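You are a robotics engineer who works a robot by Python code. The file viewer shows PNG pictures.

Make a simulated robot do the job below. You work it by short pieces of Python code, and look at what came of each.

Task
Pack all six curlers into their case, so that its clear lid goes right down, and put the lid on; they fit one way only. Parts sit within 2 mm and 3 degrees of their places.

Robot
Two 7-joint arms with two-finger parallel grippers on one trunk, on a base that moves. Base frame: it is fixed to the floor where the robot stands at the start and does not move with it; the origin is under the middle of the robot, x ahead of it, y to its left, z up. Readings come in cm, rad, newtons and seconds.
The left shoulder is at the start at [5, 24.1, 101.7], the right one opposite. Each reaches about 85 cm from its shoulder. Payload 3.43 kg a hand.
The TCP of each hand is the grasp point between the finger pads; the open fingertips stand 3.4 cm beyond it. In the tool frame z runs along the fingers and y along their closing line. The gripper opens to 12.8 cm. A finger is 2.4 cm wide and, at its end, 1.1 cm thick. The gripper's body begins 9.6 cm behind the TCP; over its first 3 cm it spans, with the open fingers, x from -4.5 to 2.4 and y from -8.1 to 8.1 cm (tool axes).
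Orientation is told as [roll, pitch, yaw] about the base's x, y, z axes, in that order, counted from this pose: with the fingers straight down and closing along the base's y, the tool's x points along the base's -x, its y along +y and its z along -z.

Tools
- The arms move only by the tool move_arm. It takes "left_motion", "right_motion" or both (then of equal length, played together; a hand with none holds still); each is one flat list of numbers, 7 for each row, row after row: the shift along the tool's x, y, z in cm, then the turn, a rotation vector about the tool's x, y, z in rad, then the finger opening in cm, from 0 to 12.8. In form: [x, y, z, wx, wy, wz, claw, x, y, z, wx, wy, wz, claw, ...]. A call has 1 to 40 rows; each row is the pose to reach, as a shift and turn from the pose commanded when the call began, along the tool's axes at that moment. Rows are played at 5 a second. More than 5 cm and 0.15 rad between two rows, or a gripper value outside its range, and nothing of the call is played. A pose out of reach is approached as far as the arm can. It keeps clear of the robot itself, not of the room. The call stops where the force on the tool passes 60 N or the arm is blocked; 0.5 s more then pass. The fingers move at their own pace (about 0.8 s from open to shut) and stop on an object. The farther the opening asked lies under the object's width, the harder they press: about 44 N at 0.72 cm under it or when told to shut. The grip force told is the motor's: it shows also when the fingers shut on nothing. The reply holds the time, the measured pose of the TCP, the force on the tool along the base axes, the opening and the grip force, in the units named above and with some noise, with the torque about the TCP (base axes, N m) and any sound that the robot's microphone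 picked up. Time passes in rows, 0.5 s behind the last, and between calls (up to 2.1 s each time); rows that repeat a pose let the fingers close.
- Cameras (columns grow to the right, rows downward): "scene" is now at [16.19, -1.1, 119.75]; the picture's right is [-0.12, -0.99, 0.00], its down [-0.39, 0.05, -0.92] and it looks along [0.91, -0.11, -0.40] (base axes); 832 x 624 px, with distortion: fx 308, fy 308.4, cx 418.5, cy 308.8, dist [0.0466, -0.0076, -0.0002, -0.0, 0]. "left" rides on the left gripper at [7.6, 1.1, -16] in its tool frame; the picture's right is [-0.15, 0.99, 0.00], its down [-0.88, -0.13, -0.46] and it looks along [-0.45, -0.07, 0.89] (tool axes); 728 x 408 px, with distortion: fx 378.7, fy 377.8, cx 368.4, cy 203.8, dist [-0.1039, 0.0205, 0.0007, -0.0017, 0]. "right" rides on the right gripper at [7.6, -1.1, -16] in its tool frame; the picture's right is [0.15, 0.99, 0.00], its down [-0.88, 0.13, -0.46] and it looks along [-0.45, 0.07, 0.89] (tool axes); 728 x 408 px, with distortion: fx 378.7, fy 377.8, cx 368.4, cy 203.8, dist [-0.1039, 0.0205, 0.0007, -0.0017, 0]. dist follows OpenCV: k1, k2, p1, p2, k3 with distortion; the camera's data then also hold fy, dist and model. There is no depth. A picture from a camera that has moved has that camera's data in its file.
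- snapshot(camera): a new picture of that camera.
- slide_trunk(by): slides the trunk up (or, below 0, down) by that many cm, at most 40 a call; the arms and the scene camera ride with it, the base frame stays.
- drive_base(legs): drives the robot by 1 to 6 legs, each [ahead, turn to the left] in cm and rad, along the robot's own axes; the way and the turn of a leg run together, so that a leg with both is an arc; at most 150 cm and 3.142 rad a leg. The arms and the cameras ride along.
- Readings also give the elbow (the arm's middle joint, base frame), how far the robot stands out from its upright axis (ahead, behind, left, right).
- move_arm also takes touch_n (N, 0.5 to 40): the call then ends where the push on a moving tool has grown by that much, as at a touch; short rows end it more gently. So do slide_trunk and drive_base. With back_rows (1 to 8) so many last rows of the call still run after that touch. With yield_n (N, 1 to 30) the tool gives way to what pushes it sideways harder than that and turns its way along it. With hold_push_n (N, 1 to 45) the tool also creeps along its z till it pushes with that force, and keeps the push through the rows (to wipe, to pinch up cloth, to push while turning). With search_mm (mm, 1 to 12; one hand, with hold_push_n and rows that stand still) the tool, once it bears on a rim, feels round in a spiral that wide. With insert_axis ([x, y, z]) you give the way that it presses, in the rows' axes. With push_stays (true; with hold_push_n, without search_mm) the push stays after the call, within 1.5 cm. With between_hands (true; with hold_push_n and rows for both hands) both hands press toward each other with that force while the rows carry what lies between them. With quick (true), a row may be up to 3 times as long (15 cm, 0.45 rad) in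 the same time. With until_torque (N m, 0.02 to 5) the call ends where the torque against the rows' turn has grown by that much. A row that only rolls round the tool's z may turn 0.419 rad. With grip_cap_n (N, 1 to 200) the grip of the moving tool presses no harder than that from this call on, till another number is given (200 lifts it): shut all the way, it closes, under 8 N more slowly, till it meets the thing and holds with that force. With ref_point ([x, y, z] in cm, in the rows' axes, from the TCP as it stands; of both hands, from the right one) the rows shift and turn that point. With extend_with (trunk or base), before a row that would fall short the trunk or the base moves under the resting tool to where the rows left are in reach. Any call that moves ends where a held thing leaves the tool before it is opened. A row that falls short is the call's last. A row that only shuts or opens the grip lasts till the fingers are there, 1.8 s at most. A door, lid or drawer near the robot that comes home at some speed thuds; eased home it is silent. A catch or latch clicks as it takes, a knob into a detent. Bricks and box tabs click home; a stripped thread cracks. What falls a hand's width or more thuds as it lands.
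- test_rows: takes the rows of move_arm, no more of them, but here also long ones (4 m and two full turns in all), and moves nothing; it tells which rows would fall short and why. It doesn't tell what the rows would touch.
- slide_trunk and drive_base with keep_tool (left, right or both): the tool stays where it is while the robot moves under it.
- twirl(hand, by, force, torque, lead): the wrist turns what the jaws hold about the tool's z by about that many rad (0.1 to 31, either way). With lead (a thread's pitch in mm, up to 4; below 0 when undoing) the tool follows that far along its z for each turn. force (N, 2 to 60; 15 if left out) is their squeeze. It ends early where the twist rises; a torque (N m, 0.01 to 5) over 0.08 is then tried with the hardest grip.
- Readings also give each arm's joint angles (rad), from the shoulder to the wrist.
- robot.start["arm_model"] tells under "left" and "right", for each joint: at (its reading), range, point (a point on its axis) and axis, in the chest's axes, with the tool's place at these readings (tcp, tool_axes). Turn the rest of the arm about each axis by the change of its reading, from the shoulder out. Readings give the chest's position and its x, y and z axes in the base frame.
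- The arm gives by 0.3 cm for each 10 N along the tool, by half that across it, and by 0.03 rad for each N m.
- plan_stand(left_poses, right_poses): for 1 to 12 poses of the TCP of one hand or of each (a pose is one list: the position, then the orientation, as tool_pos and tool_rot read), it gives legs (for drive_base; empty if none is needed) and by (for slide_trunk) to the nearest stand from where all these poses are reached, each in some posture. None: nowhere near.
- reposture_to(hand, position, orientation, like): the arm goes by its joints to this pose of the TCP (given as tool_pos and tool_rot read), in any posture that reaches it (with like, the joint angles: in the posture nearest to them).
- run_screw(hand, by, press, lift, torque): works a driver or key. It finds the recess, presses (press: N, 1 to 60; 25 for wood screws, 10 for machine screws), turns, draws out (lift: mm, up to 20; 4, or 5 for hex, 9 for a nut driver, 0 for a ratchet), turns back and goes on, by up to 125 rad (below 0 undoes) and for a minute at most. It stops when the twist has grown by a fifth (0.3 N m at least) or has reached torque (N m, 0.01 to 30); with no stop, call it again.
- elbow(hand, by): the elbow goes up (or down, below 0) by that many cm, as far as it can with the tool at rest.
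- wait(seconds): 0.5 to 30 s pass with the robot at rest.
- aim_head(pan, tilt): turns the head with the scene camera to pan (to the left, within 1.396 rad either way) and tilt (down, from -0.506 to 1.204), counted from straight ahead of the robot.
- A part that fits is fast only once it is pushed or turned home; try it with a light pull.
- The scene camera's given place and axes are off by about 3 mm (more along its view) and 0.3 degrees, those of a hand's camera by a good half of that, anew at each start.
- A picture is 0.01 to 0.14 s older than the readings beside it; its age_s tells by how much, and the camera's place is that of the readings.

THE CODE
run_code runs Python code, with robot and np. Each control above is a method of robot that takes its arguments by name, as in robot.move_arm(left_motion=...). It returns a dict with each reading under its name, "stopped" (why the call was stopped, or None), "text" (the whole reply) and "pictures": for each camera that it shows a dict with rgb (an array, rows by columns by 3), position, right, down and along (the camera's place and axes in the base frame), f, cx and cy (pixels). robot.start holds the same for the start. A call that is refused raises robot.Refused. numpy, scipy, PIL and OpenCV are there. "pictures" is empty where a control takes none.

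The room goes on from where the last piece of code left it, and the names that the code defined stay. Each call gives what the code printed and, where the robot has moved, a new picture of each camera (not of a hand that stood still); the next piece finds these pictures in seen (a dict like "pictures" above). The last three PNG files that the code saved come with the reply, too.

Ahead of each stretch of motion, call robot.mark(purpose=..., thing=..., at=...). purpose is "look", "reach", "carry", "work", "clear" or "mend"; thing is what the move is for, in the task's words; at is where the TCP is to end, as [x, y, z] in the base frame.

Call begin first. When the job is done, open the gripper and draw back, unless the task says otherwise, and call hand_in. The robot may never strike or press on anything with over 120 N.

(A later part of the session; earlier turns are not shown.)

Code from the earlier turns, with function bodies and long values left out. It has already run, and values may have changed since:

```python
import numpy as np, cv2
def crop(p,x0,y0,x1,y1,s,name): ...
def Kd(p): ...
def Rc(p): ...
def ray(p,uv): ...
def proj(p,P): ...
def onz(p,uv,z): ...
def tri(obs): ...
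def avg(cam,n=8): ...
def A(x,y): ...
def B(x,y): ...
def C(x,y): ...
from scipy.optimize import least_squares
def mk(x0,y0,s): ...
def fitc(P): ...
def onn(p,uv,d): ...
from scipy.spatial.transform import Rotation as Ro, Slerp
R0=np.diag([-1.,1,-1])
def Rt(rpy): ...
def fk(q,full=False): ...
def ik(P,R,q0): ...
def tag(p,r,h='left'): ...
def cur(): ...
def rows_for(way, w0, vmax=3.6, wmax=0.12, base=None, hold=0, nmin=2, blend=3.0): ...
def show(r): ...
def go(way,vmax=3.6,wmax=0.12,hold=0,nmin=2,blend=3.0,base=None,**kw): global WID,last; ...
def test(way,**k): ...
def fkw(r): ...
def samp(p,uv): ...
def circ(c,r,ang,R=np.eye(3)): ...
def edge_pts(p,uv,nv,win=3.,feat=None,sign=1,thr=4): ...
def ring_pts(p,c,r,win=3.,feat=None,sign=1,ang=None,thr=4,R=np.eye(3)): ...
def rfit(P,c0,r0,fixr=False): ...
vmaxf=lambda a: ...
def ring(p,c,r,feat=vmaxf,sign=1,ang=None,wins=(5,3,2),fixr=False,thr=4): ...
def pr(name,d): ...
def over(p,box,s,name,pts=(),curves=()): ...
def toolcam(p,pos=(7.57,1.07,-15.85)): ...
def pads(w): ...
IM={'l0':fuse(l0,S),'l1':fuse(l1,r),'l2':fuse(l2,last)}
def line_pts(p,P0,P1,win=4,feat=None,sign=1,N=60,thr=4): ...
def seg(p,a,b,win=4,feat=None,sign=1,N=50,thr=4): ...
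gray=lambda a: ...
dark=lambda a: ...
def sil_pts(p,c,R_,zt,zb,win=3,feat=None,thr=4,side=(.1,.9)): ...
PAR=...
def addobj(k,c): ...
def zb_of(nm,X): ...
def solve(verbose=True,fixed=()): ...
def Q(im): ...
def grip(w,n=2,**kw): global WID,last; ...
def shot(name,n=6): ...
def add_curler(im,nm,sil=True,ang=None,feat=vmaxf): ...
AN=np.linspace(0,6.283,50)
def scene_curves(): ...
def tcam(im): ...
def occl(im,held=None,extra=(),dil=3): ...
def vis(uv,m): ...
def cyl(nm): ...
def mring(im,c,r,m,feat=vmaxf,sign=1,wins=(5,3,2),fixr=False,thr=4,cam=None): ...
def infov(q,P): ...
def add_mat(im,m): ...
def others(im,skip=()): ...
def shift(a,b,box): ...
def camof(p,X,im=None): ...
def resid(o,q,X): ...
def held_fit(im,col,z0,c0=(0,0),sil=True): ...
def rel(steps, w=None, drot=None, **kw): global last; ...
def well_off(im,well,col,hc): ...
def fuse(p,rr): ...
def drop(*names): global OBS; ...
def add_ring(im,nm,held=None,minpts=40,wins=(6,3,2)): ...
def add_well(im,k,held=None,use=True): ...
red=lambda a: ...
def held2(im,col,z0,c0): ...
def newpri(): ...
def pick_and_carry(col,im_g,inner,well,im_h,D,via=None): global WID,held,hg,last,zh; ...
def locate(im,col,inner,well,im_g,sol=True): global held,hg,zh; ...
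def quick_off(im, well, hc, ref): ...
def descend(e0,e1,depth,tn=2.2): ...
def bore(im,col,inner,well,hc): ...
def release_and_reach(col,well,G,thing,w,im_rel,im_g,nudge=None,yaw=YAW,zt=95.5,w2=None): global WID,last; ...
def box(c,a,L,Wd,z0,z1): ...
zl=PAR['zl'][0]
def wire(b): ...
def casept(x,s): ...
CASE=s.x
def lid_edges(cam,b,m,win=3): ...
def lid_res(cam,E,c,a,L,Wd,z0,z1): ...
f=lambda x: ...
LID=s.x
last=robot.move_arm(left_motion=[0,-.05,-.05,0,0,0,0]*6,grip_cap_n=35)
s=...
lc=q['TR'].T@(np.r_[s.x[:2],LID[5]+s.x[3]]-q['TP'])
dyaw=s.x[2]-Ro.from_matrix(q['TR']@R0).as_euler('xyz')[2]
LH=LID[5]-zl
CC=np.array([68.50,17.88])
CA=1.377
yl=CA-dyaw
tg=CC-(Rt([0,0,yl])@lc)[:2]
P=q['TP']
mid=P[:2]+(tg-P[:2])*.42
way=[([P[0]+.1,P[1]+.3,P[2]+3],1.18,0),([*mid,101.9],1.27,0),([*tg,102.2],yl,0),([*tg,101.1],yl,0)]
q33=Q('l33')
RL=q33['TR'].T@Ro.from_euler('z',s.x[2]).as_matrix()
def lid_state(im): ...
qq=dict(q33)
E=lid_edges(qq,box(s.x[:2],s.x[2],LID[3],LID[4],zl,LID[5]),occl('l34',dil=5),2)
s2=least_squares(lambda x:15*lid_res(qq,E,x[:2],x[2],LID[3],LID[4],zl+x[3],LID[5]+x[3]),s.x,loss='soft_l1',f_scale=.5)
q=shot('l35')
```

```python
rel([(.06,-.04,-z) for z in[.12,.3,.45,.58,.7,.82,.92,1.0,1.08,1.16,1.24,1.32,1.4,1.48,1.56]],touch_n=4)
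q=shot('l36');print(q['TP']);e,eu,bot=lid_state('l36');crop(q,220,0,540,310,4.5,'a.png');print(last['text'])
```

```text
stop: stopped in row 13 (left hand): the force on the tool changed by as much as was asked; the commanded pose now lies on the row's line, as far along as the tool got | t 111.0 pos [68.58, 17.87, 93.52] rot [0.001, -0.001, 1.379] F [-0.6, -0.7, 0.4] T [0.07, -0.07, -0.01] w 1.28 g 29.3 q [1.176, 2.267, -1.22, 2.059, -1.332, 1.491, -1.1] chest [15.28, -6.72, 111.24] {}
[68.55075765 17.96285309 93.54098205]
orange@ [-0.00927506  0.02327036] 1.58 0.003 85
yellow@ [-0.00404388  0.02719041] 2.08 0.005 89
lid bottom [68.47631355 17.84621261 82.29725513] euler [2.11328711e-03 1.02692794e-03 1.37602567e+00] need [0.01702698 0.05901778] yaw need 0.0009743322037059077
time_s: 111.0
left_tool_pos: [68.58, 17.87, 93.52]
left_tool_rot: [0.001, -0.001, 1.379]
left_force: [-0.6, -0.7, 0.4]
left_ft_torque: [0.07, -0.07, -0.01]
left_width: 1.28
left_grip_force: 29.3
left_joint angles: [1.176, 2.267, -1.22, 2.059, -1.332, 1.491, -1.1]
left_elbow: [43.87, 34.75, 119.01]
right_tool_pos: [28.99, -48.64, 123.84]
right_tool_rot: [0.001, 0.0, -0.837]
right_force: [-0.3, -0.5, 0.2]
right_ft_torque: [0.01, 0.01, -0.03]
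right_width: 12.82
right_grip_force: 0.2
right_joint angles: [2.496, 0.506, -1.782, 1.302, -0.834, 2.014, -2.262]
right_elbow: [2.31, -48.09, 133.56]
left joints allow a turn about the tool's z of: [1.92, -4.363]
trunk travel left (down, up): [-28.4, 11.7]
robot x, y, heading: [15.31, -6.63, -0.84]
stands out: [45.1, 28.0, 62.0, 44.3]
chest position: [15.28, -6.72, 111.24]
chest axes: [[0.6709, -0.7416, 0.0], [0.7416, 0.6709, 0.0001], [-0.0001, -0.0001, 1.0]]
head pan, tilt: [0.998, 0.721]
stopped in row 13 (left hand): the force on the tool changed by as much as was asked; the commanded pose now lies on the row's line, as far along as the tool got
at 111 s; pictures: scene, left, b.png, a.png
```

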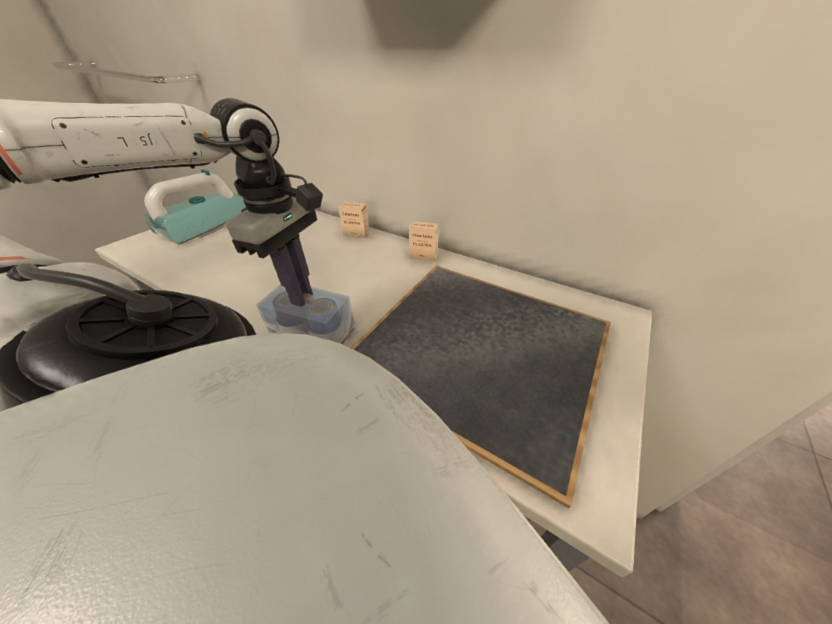

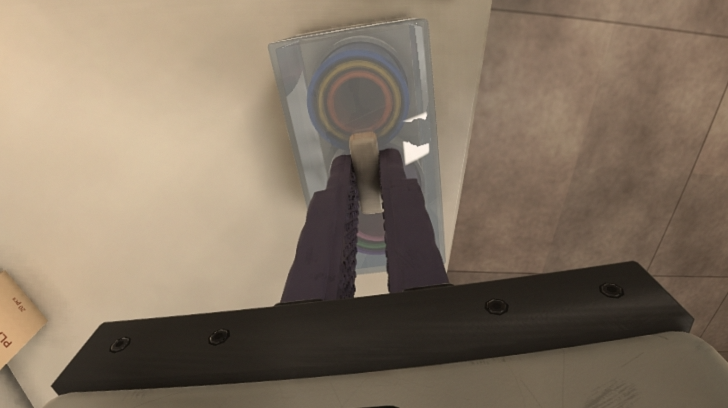

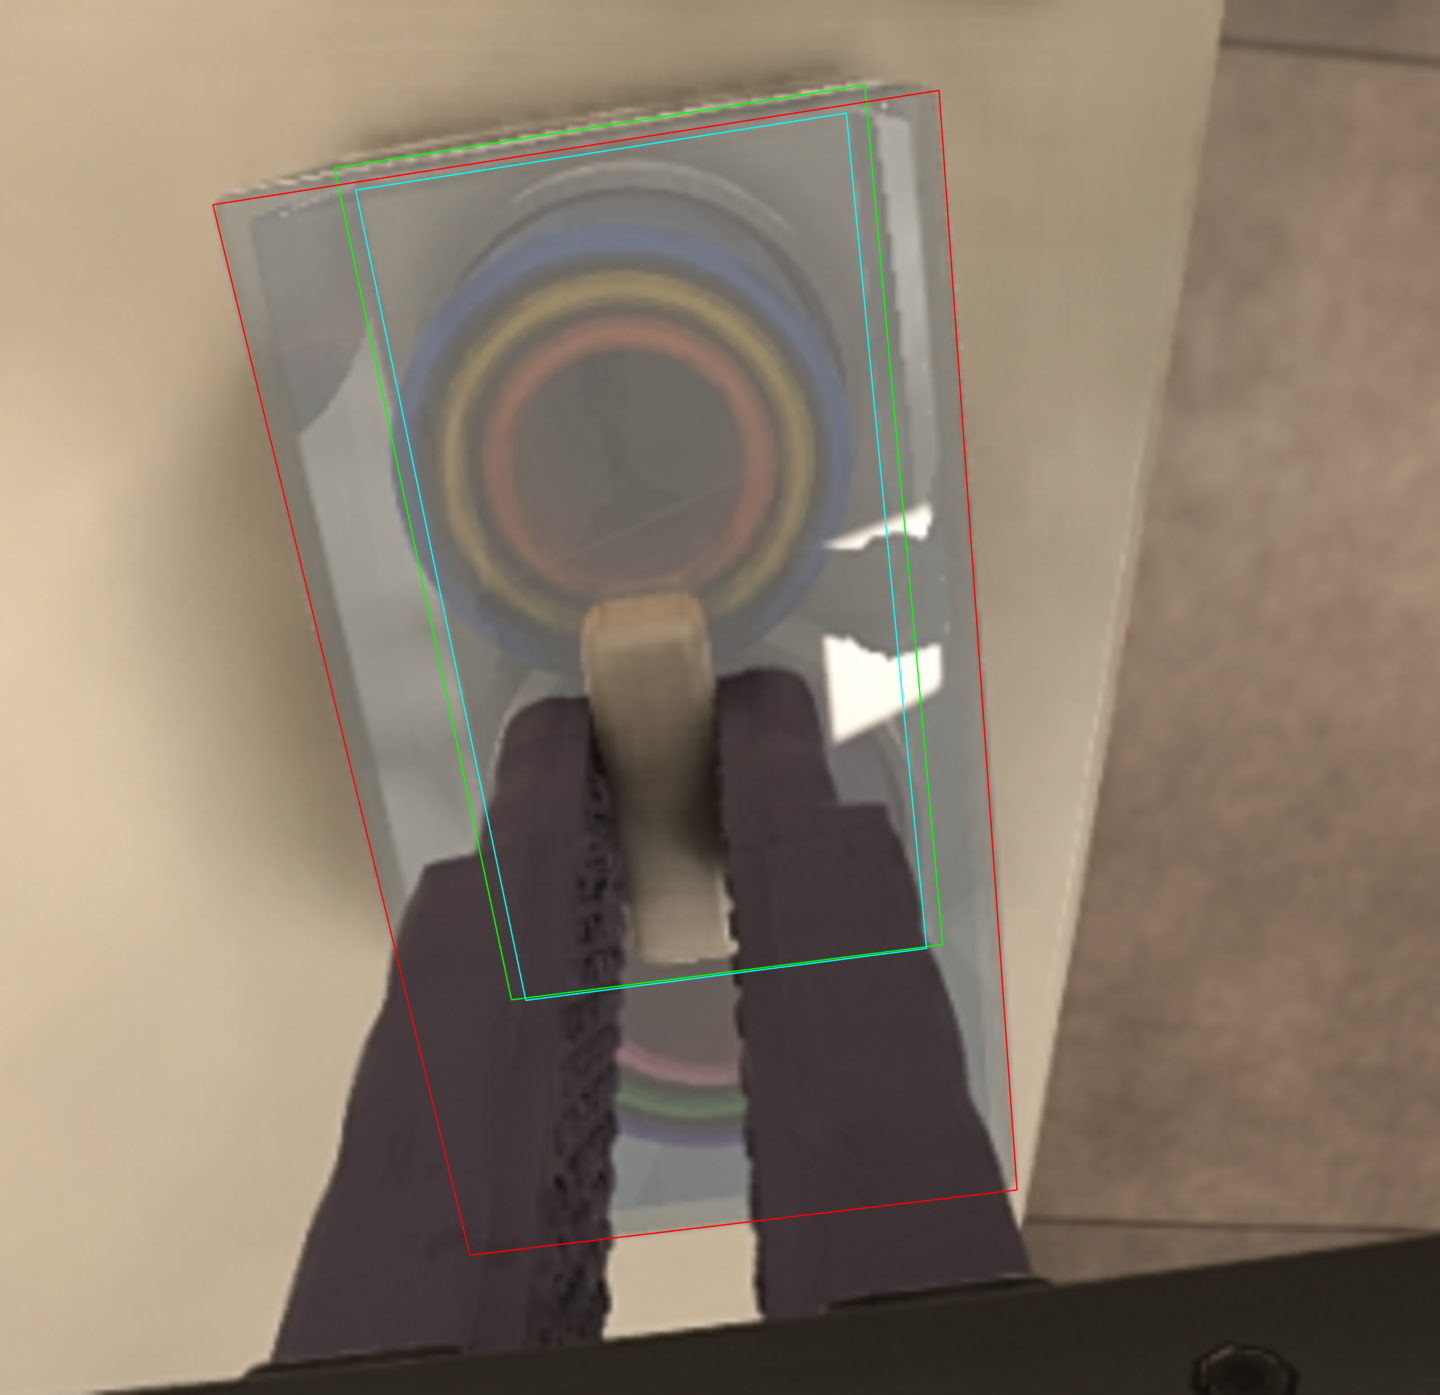

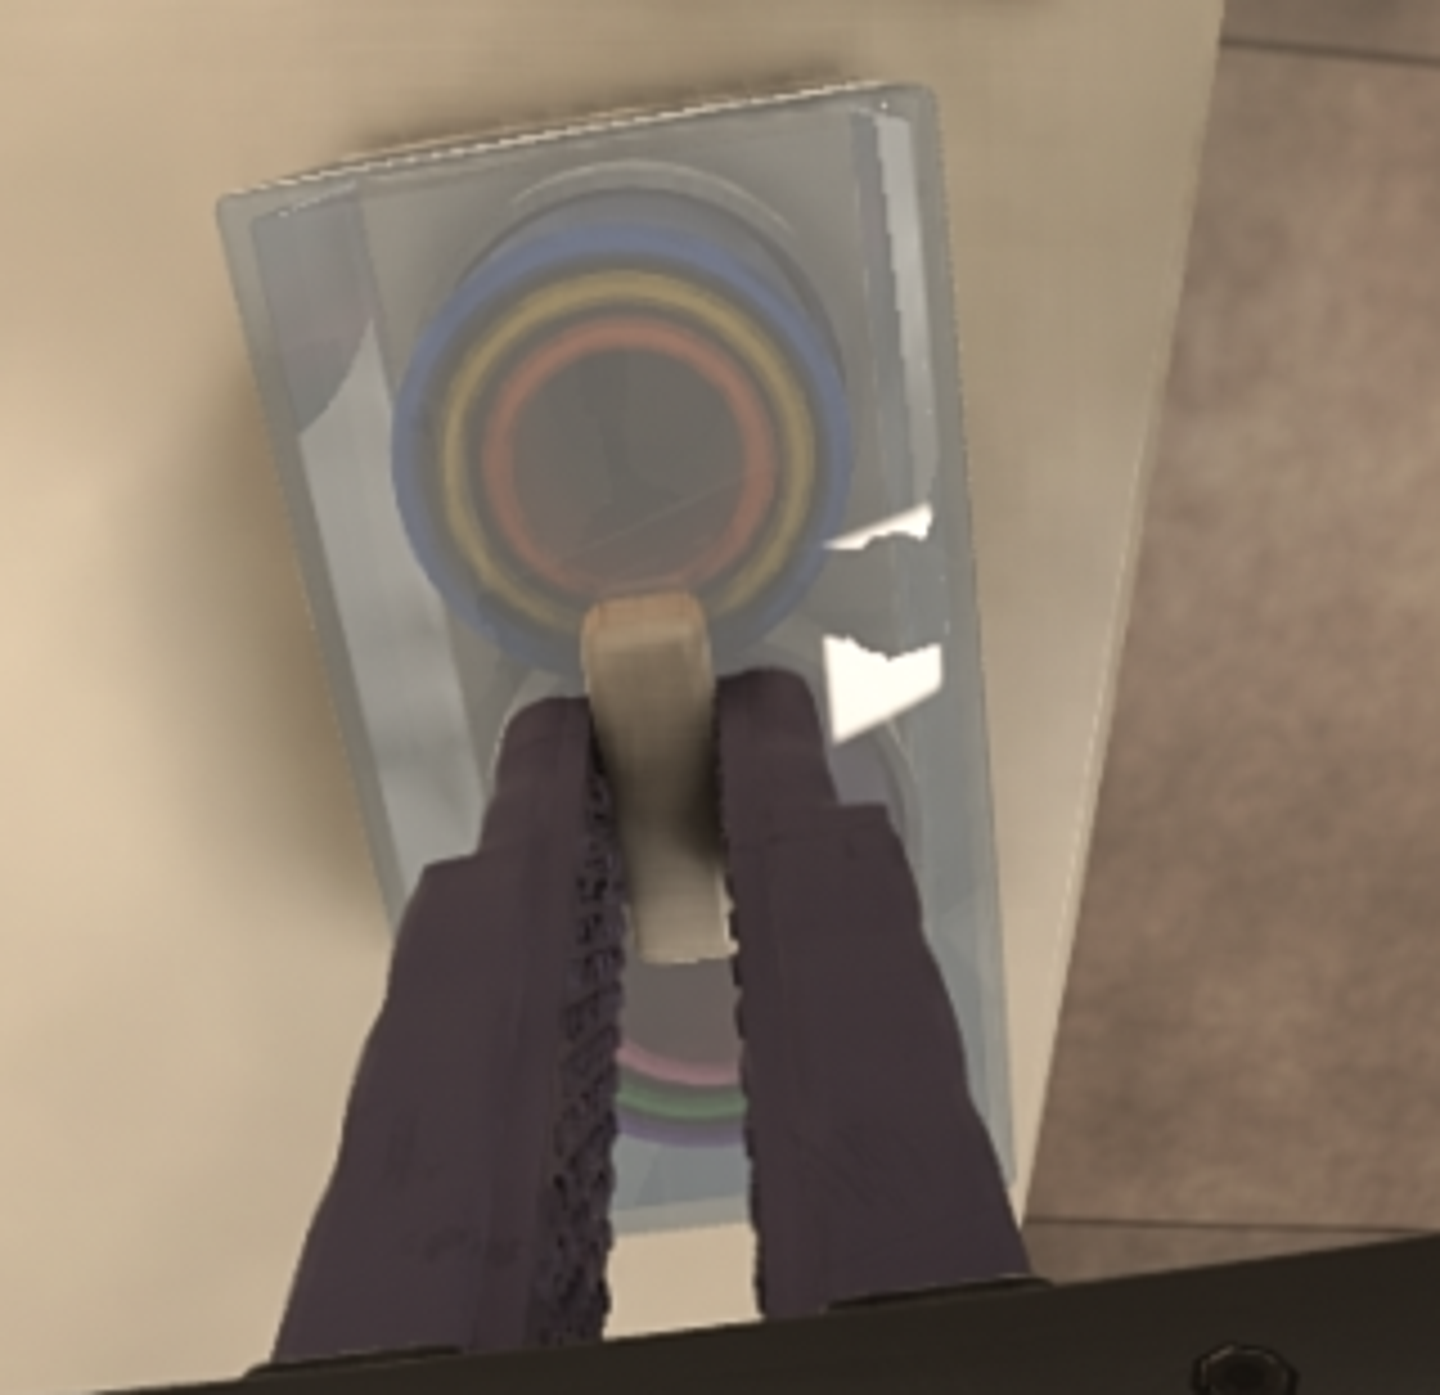

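```python
robot.mark(purpose='work',thing='clear lid',at=[68.55,17.96,93.5])
rel([(.02,.04,-z) for z in np.arange(.1,.85,.1)],touch_n=13)
print([l for l in last['text'].split('\n') if ':' not in l or 'sound' in l or 'click' in l])
q=shot('l37');print(q['TP']);e,eu,bot=lid_state('l37')
qq['rgb']=IM['l37']['rgb'];qq['rgbf']=IM['l37']['rgbf'];E=lid_edges(qq,box(s.x[:2],s.x[2],LID[3],LID[4],zl,LID[5]),occl('l37',dil=5),2.5)
s2=least_squares(lambda x:15*lid_res(qq,E,x[:2],x[2],LID[3],LID[4],zl+x[3],LID[5]+x[3]),s.x,loss='soft_l1',f_scale=.5);print('change in grip',s2.x-s.x)
```

```text
stop: stopped in row 8 (left hand): the force on the tool changed by as much as was asked; the commanded pose now lies on the row's line, as far along as the tool got | t 113.3 pos [68.58, 17.91, 93.53] rot [-0.003, -0.001, 1.378] F [0.5, -0.8, -0.3] T [-0.03, -0.04, 0.0] w 1.28 g 28.6 q [1.176, 2.271, -1.22, 2.061, -1.33, 1.485, -1.103] chest [15.28, -6.73, 111.23] {}
[]
[68.61355923 17.99369269 93.49588267]
orange@ [0.06772494 0.01727036] 1.576 0.003 82
yellow@ [0.08095612 0.02319041] 2.074 0.003 89
lid bottom [68.57295436 17.84990295 82.25229705] euler [-1.30535372e-03  2.81328744e-03  1.37612636e+00] need [0.00138617 0.05032744] yaw need 0.0008736360175891633
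change in grip [ 0.00650947  0.0309762   0.00162283 -0.0598375 ]
at 113 s; pictures: scene, b.png
```

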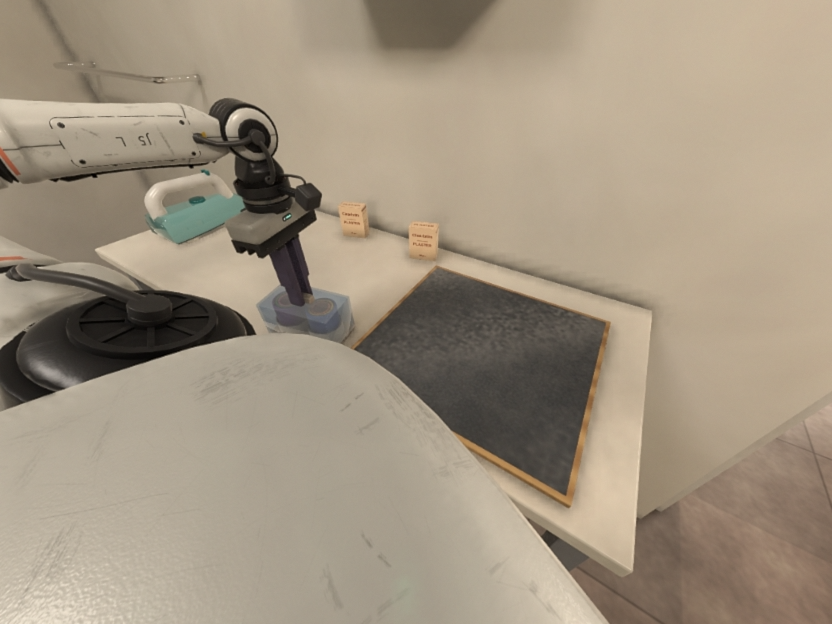

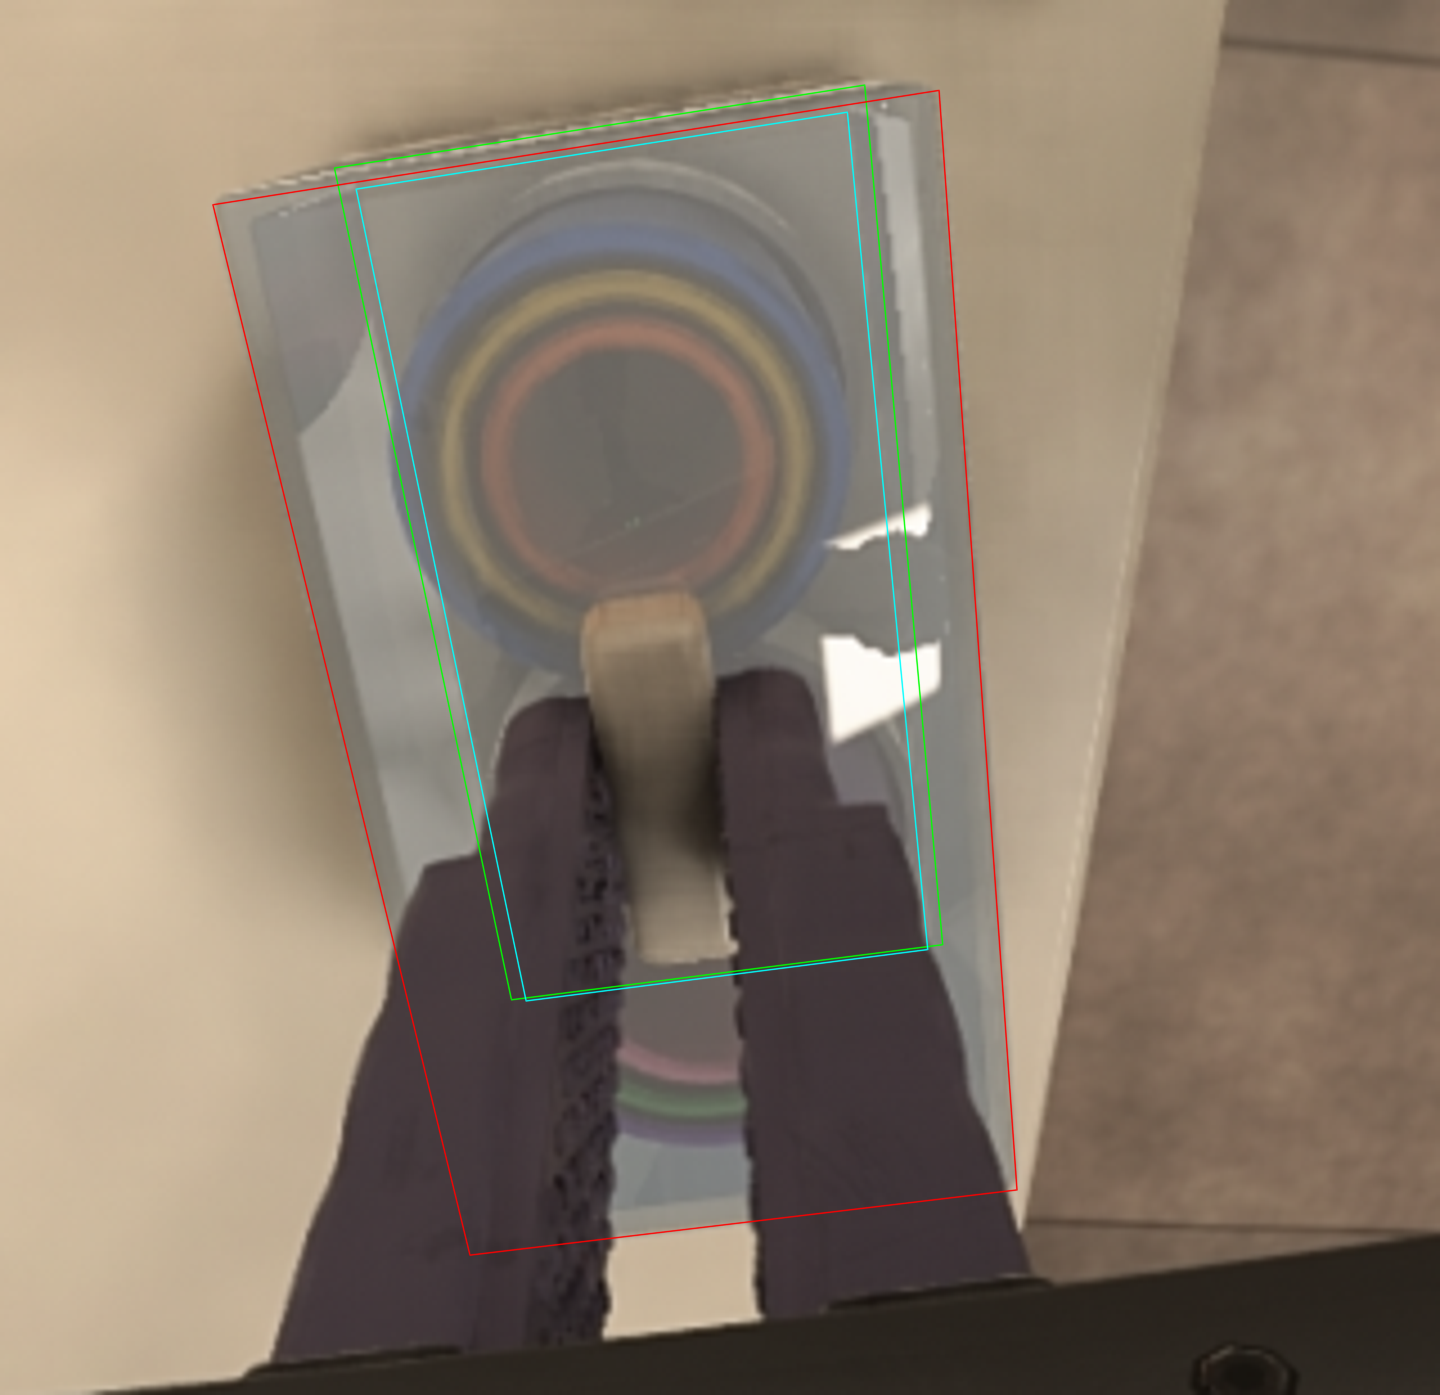

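```python
robot.mark(purpose='clear',thing='clear lid',at=[71,1,101])
grip(4.0,1);P=q['TP']
go([([P[0],P[1],98.2],1.377,4.5),([71,1,101],.55,6.0)],vmax=2.8,base=(P,q['TR']),blend=2)
q=shot('l38',10);sc4=avg('scene')
add_mat('l38',occl('l38'));newpri();solve(False);q=Q('l38');print(PAR['p_l38'])
crop(q,440,20,700,260,5.5,'a.png')
over(q,(440,20,700,260),5.5,'b.png',curves=wire(box(CC,CA,LID[3],LID[4],82.27,82.27+LH))+[circ([*PAR['c_'+k],PAR['zf'][0]+PAR['H'][0]],PAR['r_'+k[:-1]][0]+.17,AN) for k in('orange@','pink@')])
crop(sc4,245,270,375,360,10,'c.png')
```

```text
stop: None | t 114.0 pos [68.6, 18.17, 93.45] rot [-0.002, -0.001, 1.38] F [-0.6, -0.3, 1.7] T [0.06, 0.05, 0.02] w 4.05 g 0.1 q [1.176, 2.272, -1.222, 2.059, -1.332, 1.487, -1.105] chest [15.27, -6.72, 111.25] {'left_mean force': [0.36, -1.15, 1.95], 'right_mean force': [-0.04, 0.18, -0.03]}
stop: None | t 116.6 pos [71.1, 0.96, 100.87] rot [0.006, 0.001, 0.553] F [0.6, 0.1, -0.5] T [0.01, -0.04, -0.02] w 5.93 g 0.0 q [1.016, 1.628, -0.592, 1.953, -1.372, 1.955, -1.374] chest [15.29, -6.72, 111.25] {}
mF 29 0.56
mL 33 -0.64
mB 43 -0.2
cost 284.6
[-0.01636029  0.05684964  0.068597    0.00029068 -0.00010837  0.0005304 ]
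at 117 s; pictures: scene, left, a.png, b.png, c.png
```

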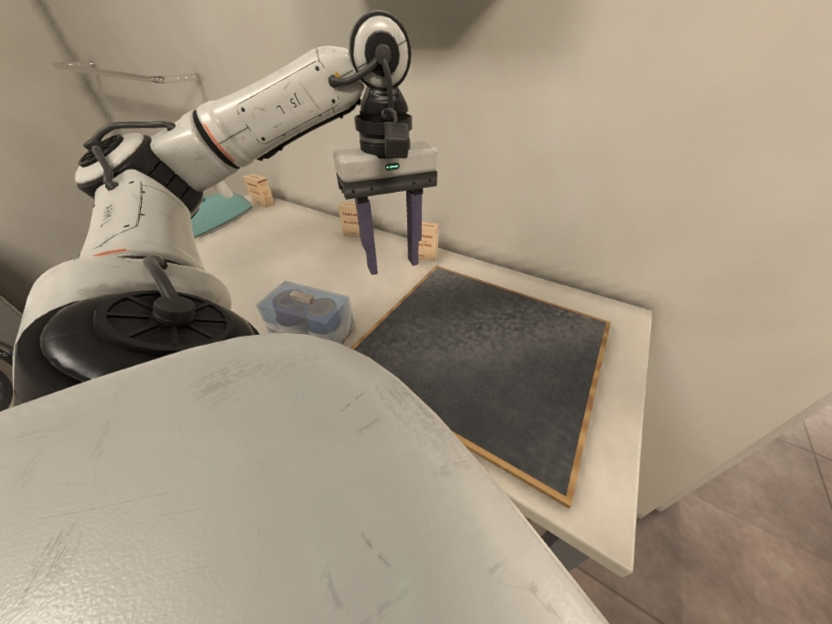

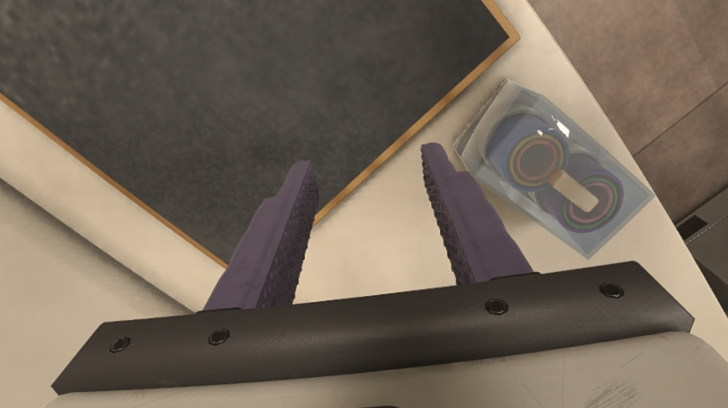

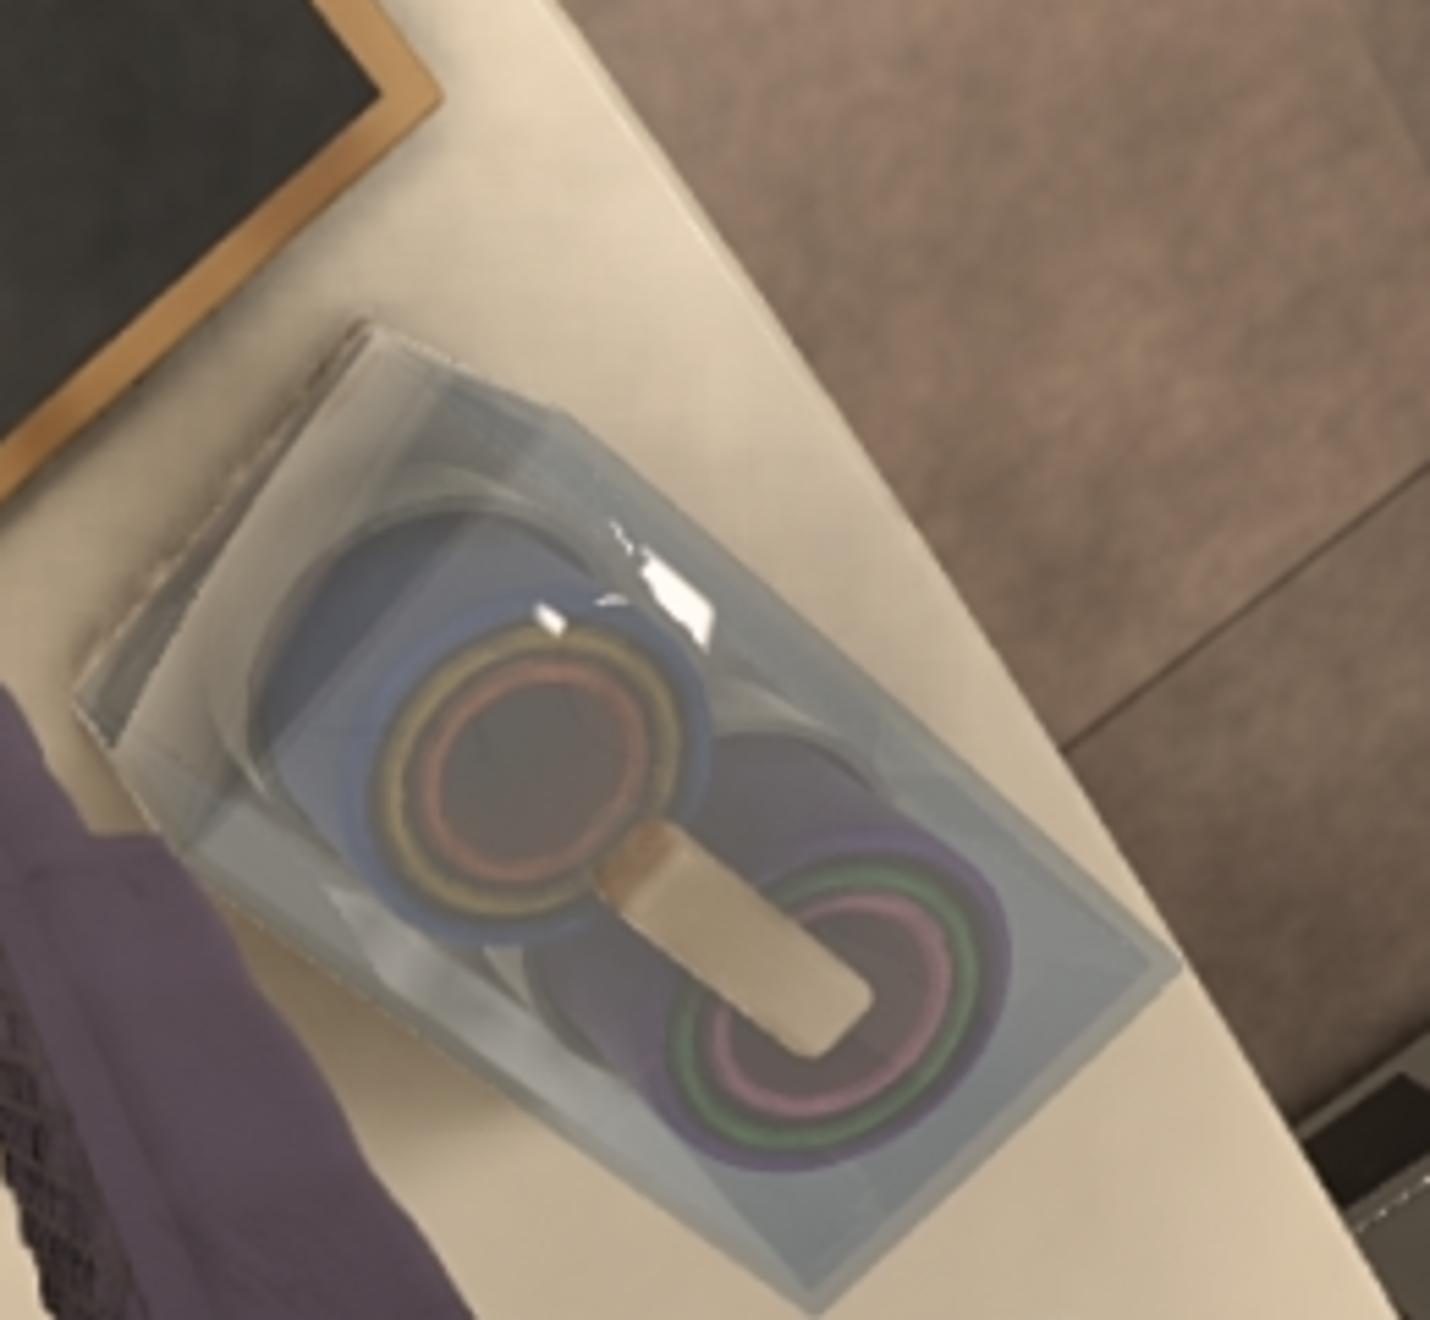

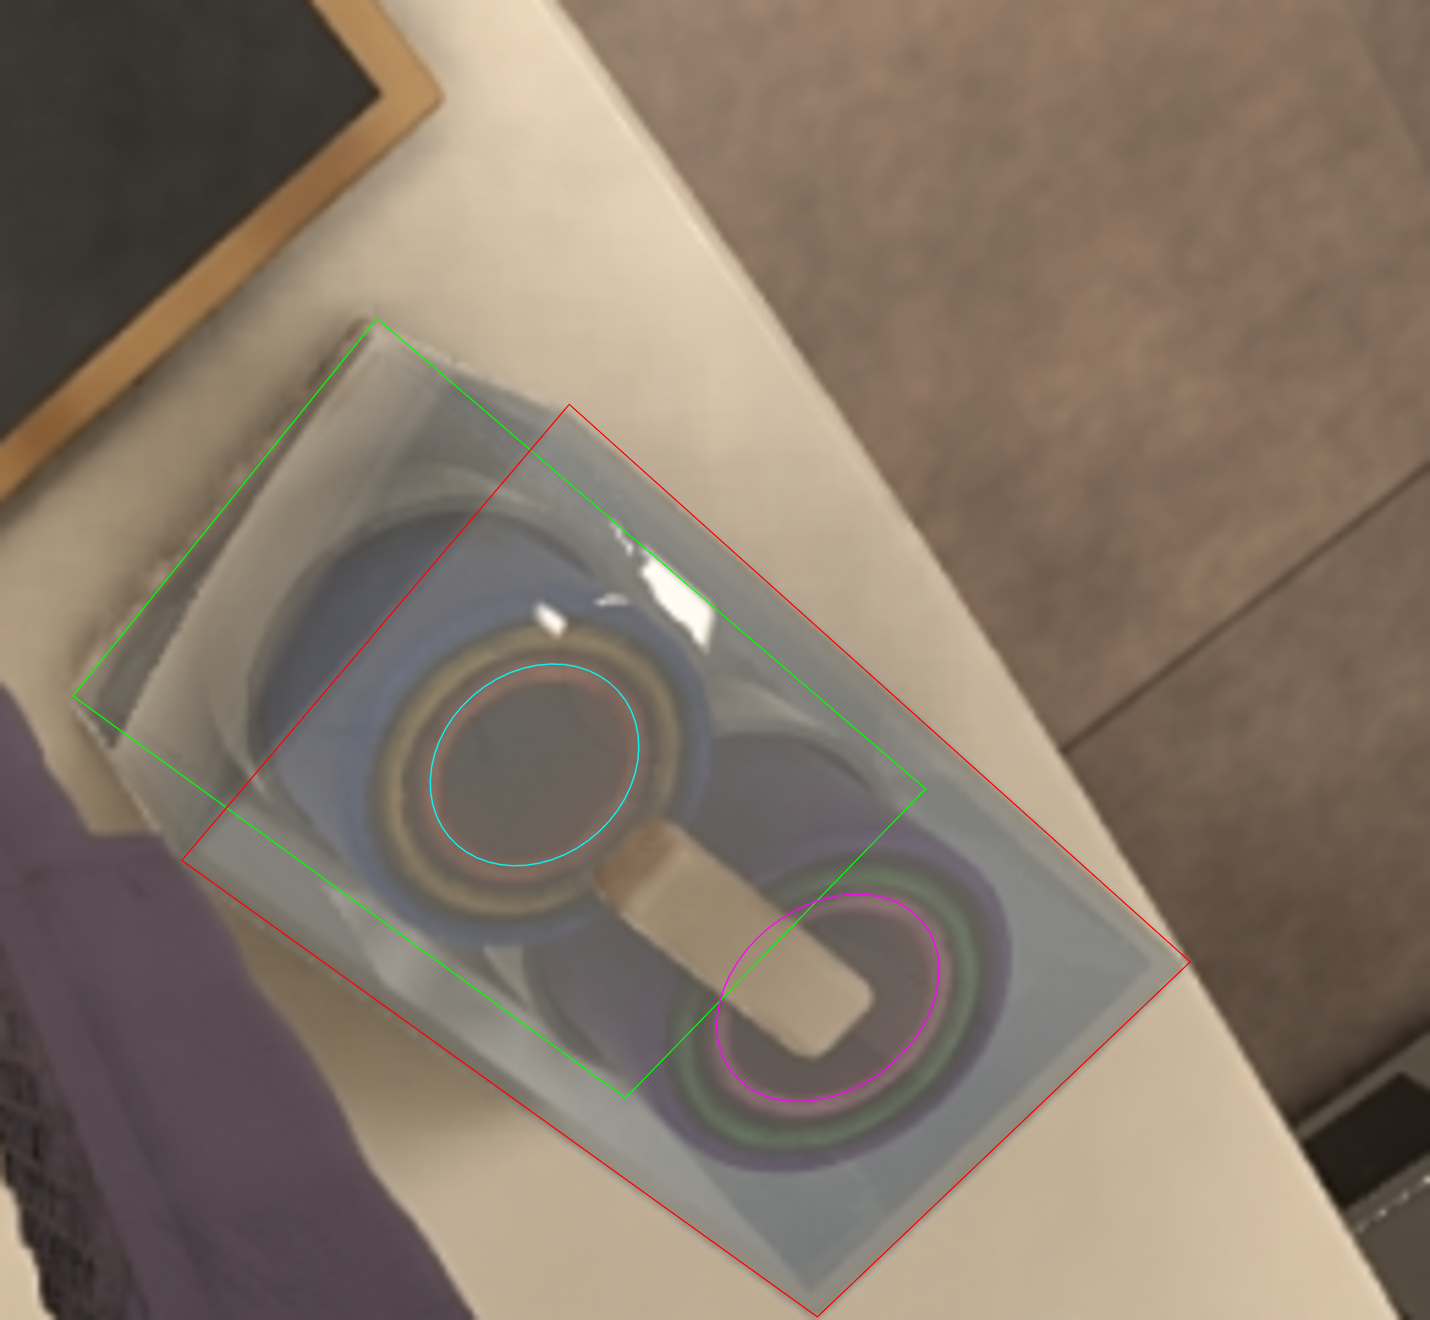

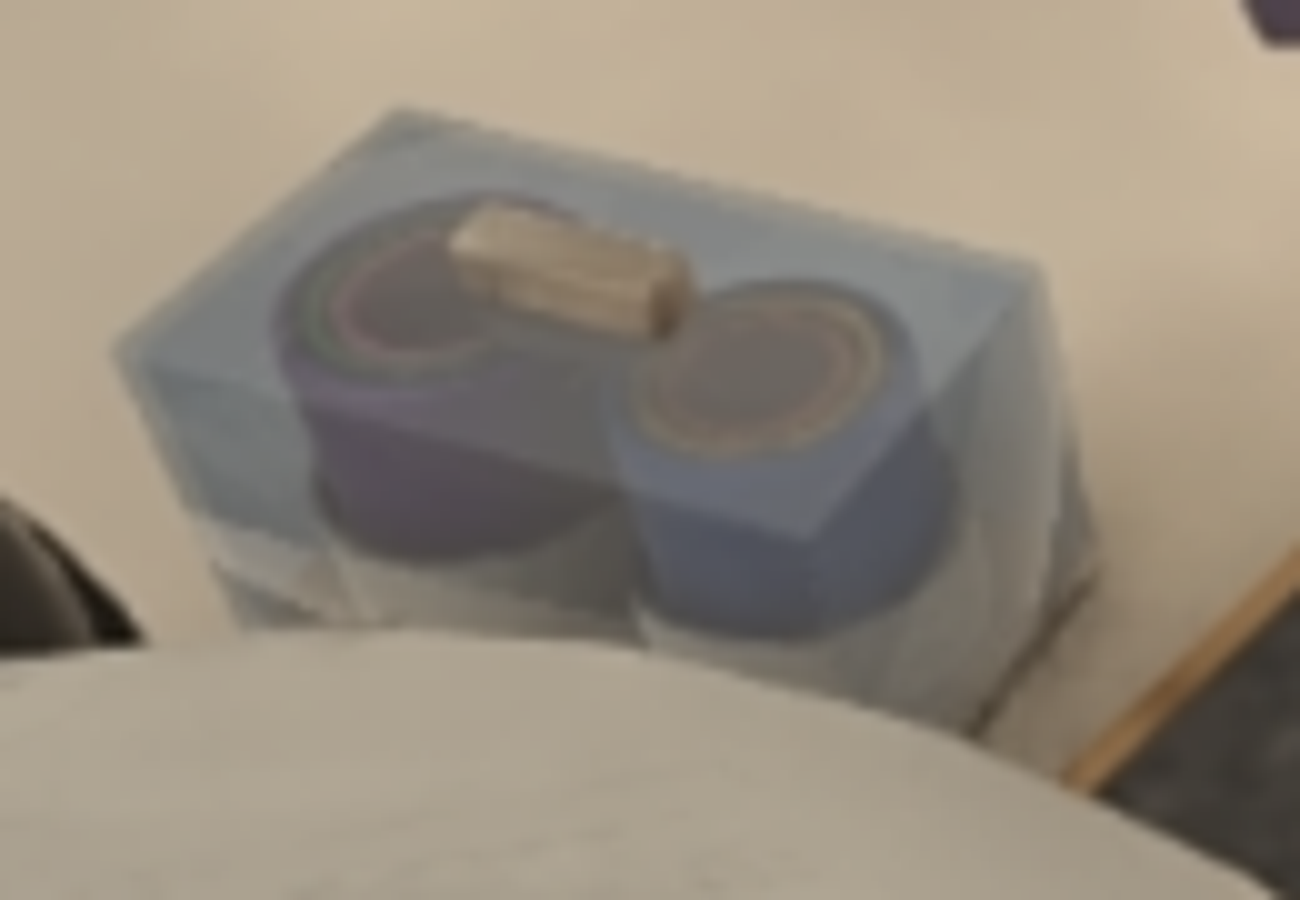

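```python
q=Q('l38');sh=[]
km=occl('l38',None,[np.vstack(wire(box(CC,CA,4.3,1.5,89.7,91.1)))])
for k,ft in(('orange@',lambda a:a[...,0]),('yellow@',lambda a:a[...,0]+a[...,1]),('pink@',lambda a:a[...,0]),('green@',lambda a:a[...,1])):
    d=mring('l38',[*PAR['c_'+k],PAR['zf'][0]+PAR['H'][0]],PAR['r_'+k[:-1]][0]+.17,km,ft,0,wins=(3,2,2),thr=.4);sh.append(d['c'][:2]-PAR['c_'+k]);print(k,np.round(sh[-1],3),d['r'],d['e'])
sh=np.mean(sh,0);g=mk(440,20,5.5)
ob=[((1184,968),(1,1,1)),((814,1320),(1,-1,1)),((565,409),(-1,1,1)),((180,862),(-1,-1,1)),((73,697),(-1,-1,0)),((373,324),(-1,1,0))]
s3=least_squares(lambda x:np.concatenate([proj(q,box(x[:2],x[2],LID[3],LID[4],82.27,82.27+LH)(s_))[0]-g([uv])[0] for uv,s_ in ob]),[*CC,CA])
print('lid off seat (cm)',np.round(s3.x[:2]-CC-sh,3),'deg',round(np.degrees(s3.x[2]-CA),2),np.round(s3.fun,1))
for k,w in(('orange@','ws'),('yellow@','ws'),('blue@','ws'),('pink@','wb'),('green@','wb'),('purple@','wb')):print(k,round(10*np.linalg.norm(PAR['c_'+k]-PAR['c_'+w]),1),'mm')
```

```text
orange@ [0.088 0.078] 1.557 0.007
yellow@ [0.098 0.102] 2.081 0.007
pink@ [0.071 0.144] 1.814 0.007
green@ [0.111 0.124] 2.329 0.004
lid off seat (cm) [-0.009 -0.113] deg -0.13 [ 0.3 -0.2 -0.2  0.1  0.3 -0.  -0.3  0.3 -0.5  0.3  0.3 -0.4]
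orange@ 0.7 mm
yellow@ 0.8 mm
blue@ 1.0 mm
pink@ 0.8 mm
green@ 0.4 mm
purple@ 0.2 mm
at 117 s; pictures: none, as the robot has not moved
```

Request:
hand_in()

```text
Handed in.
```

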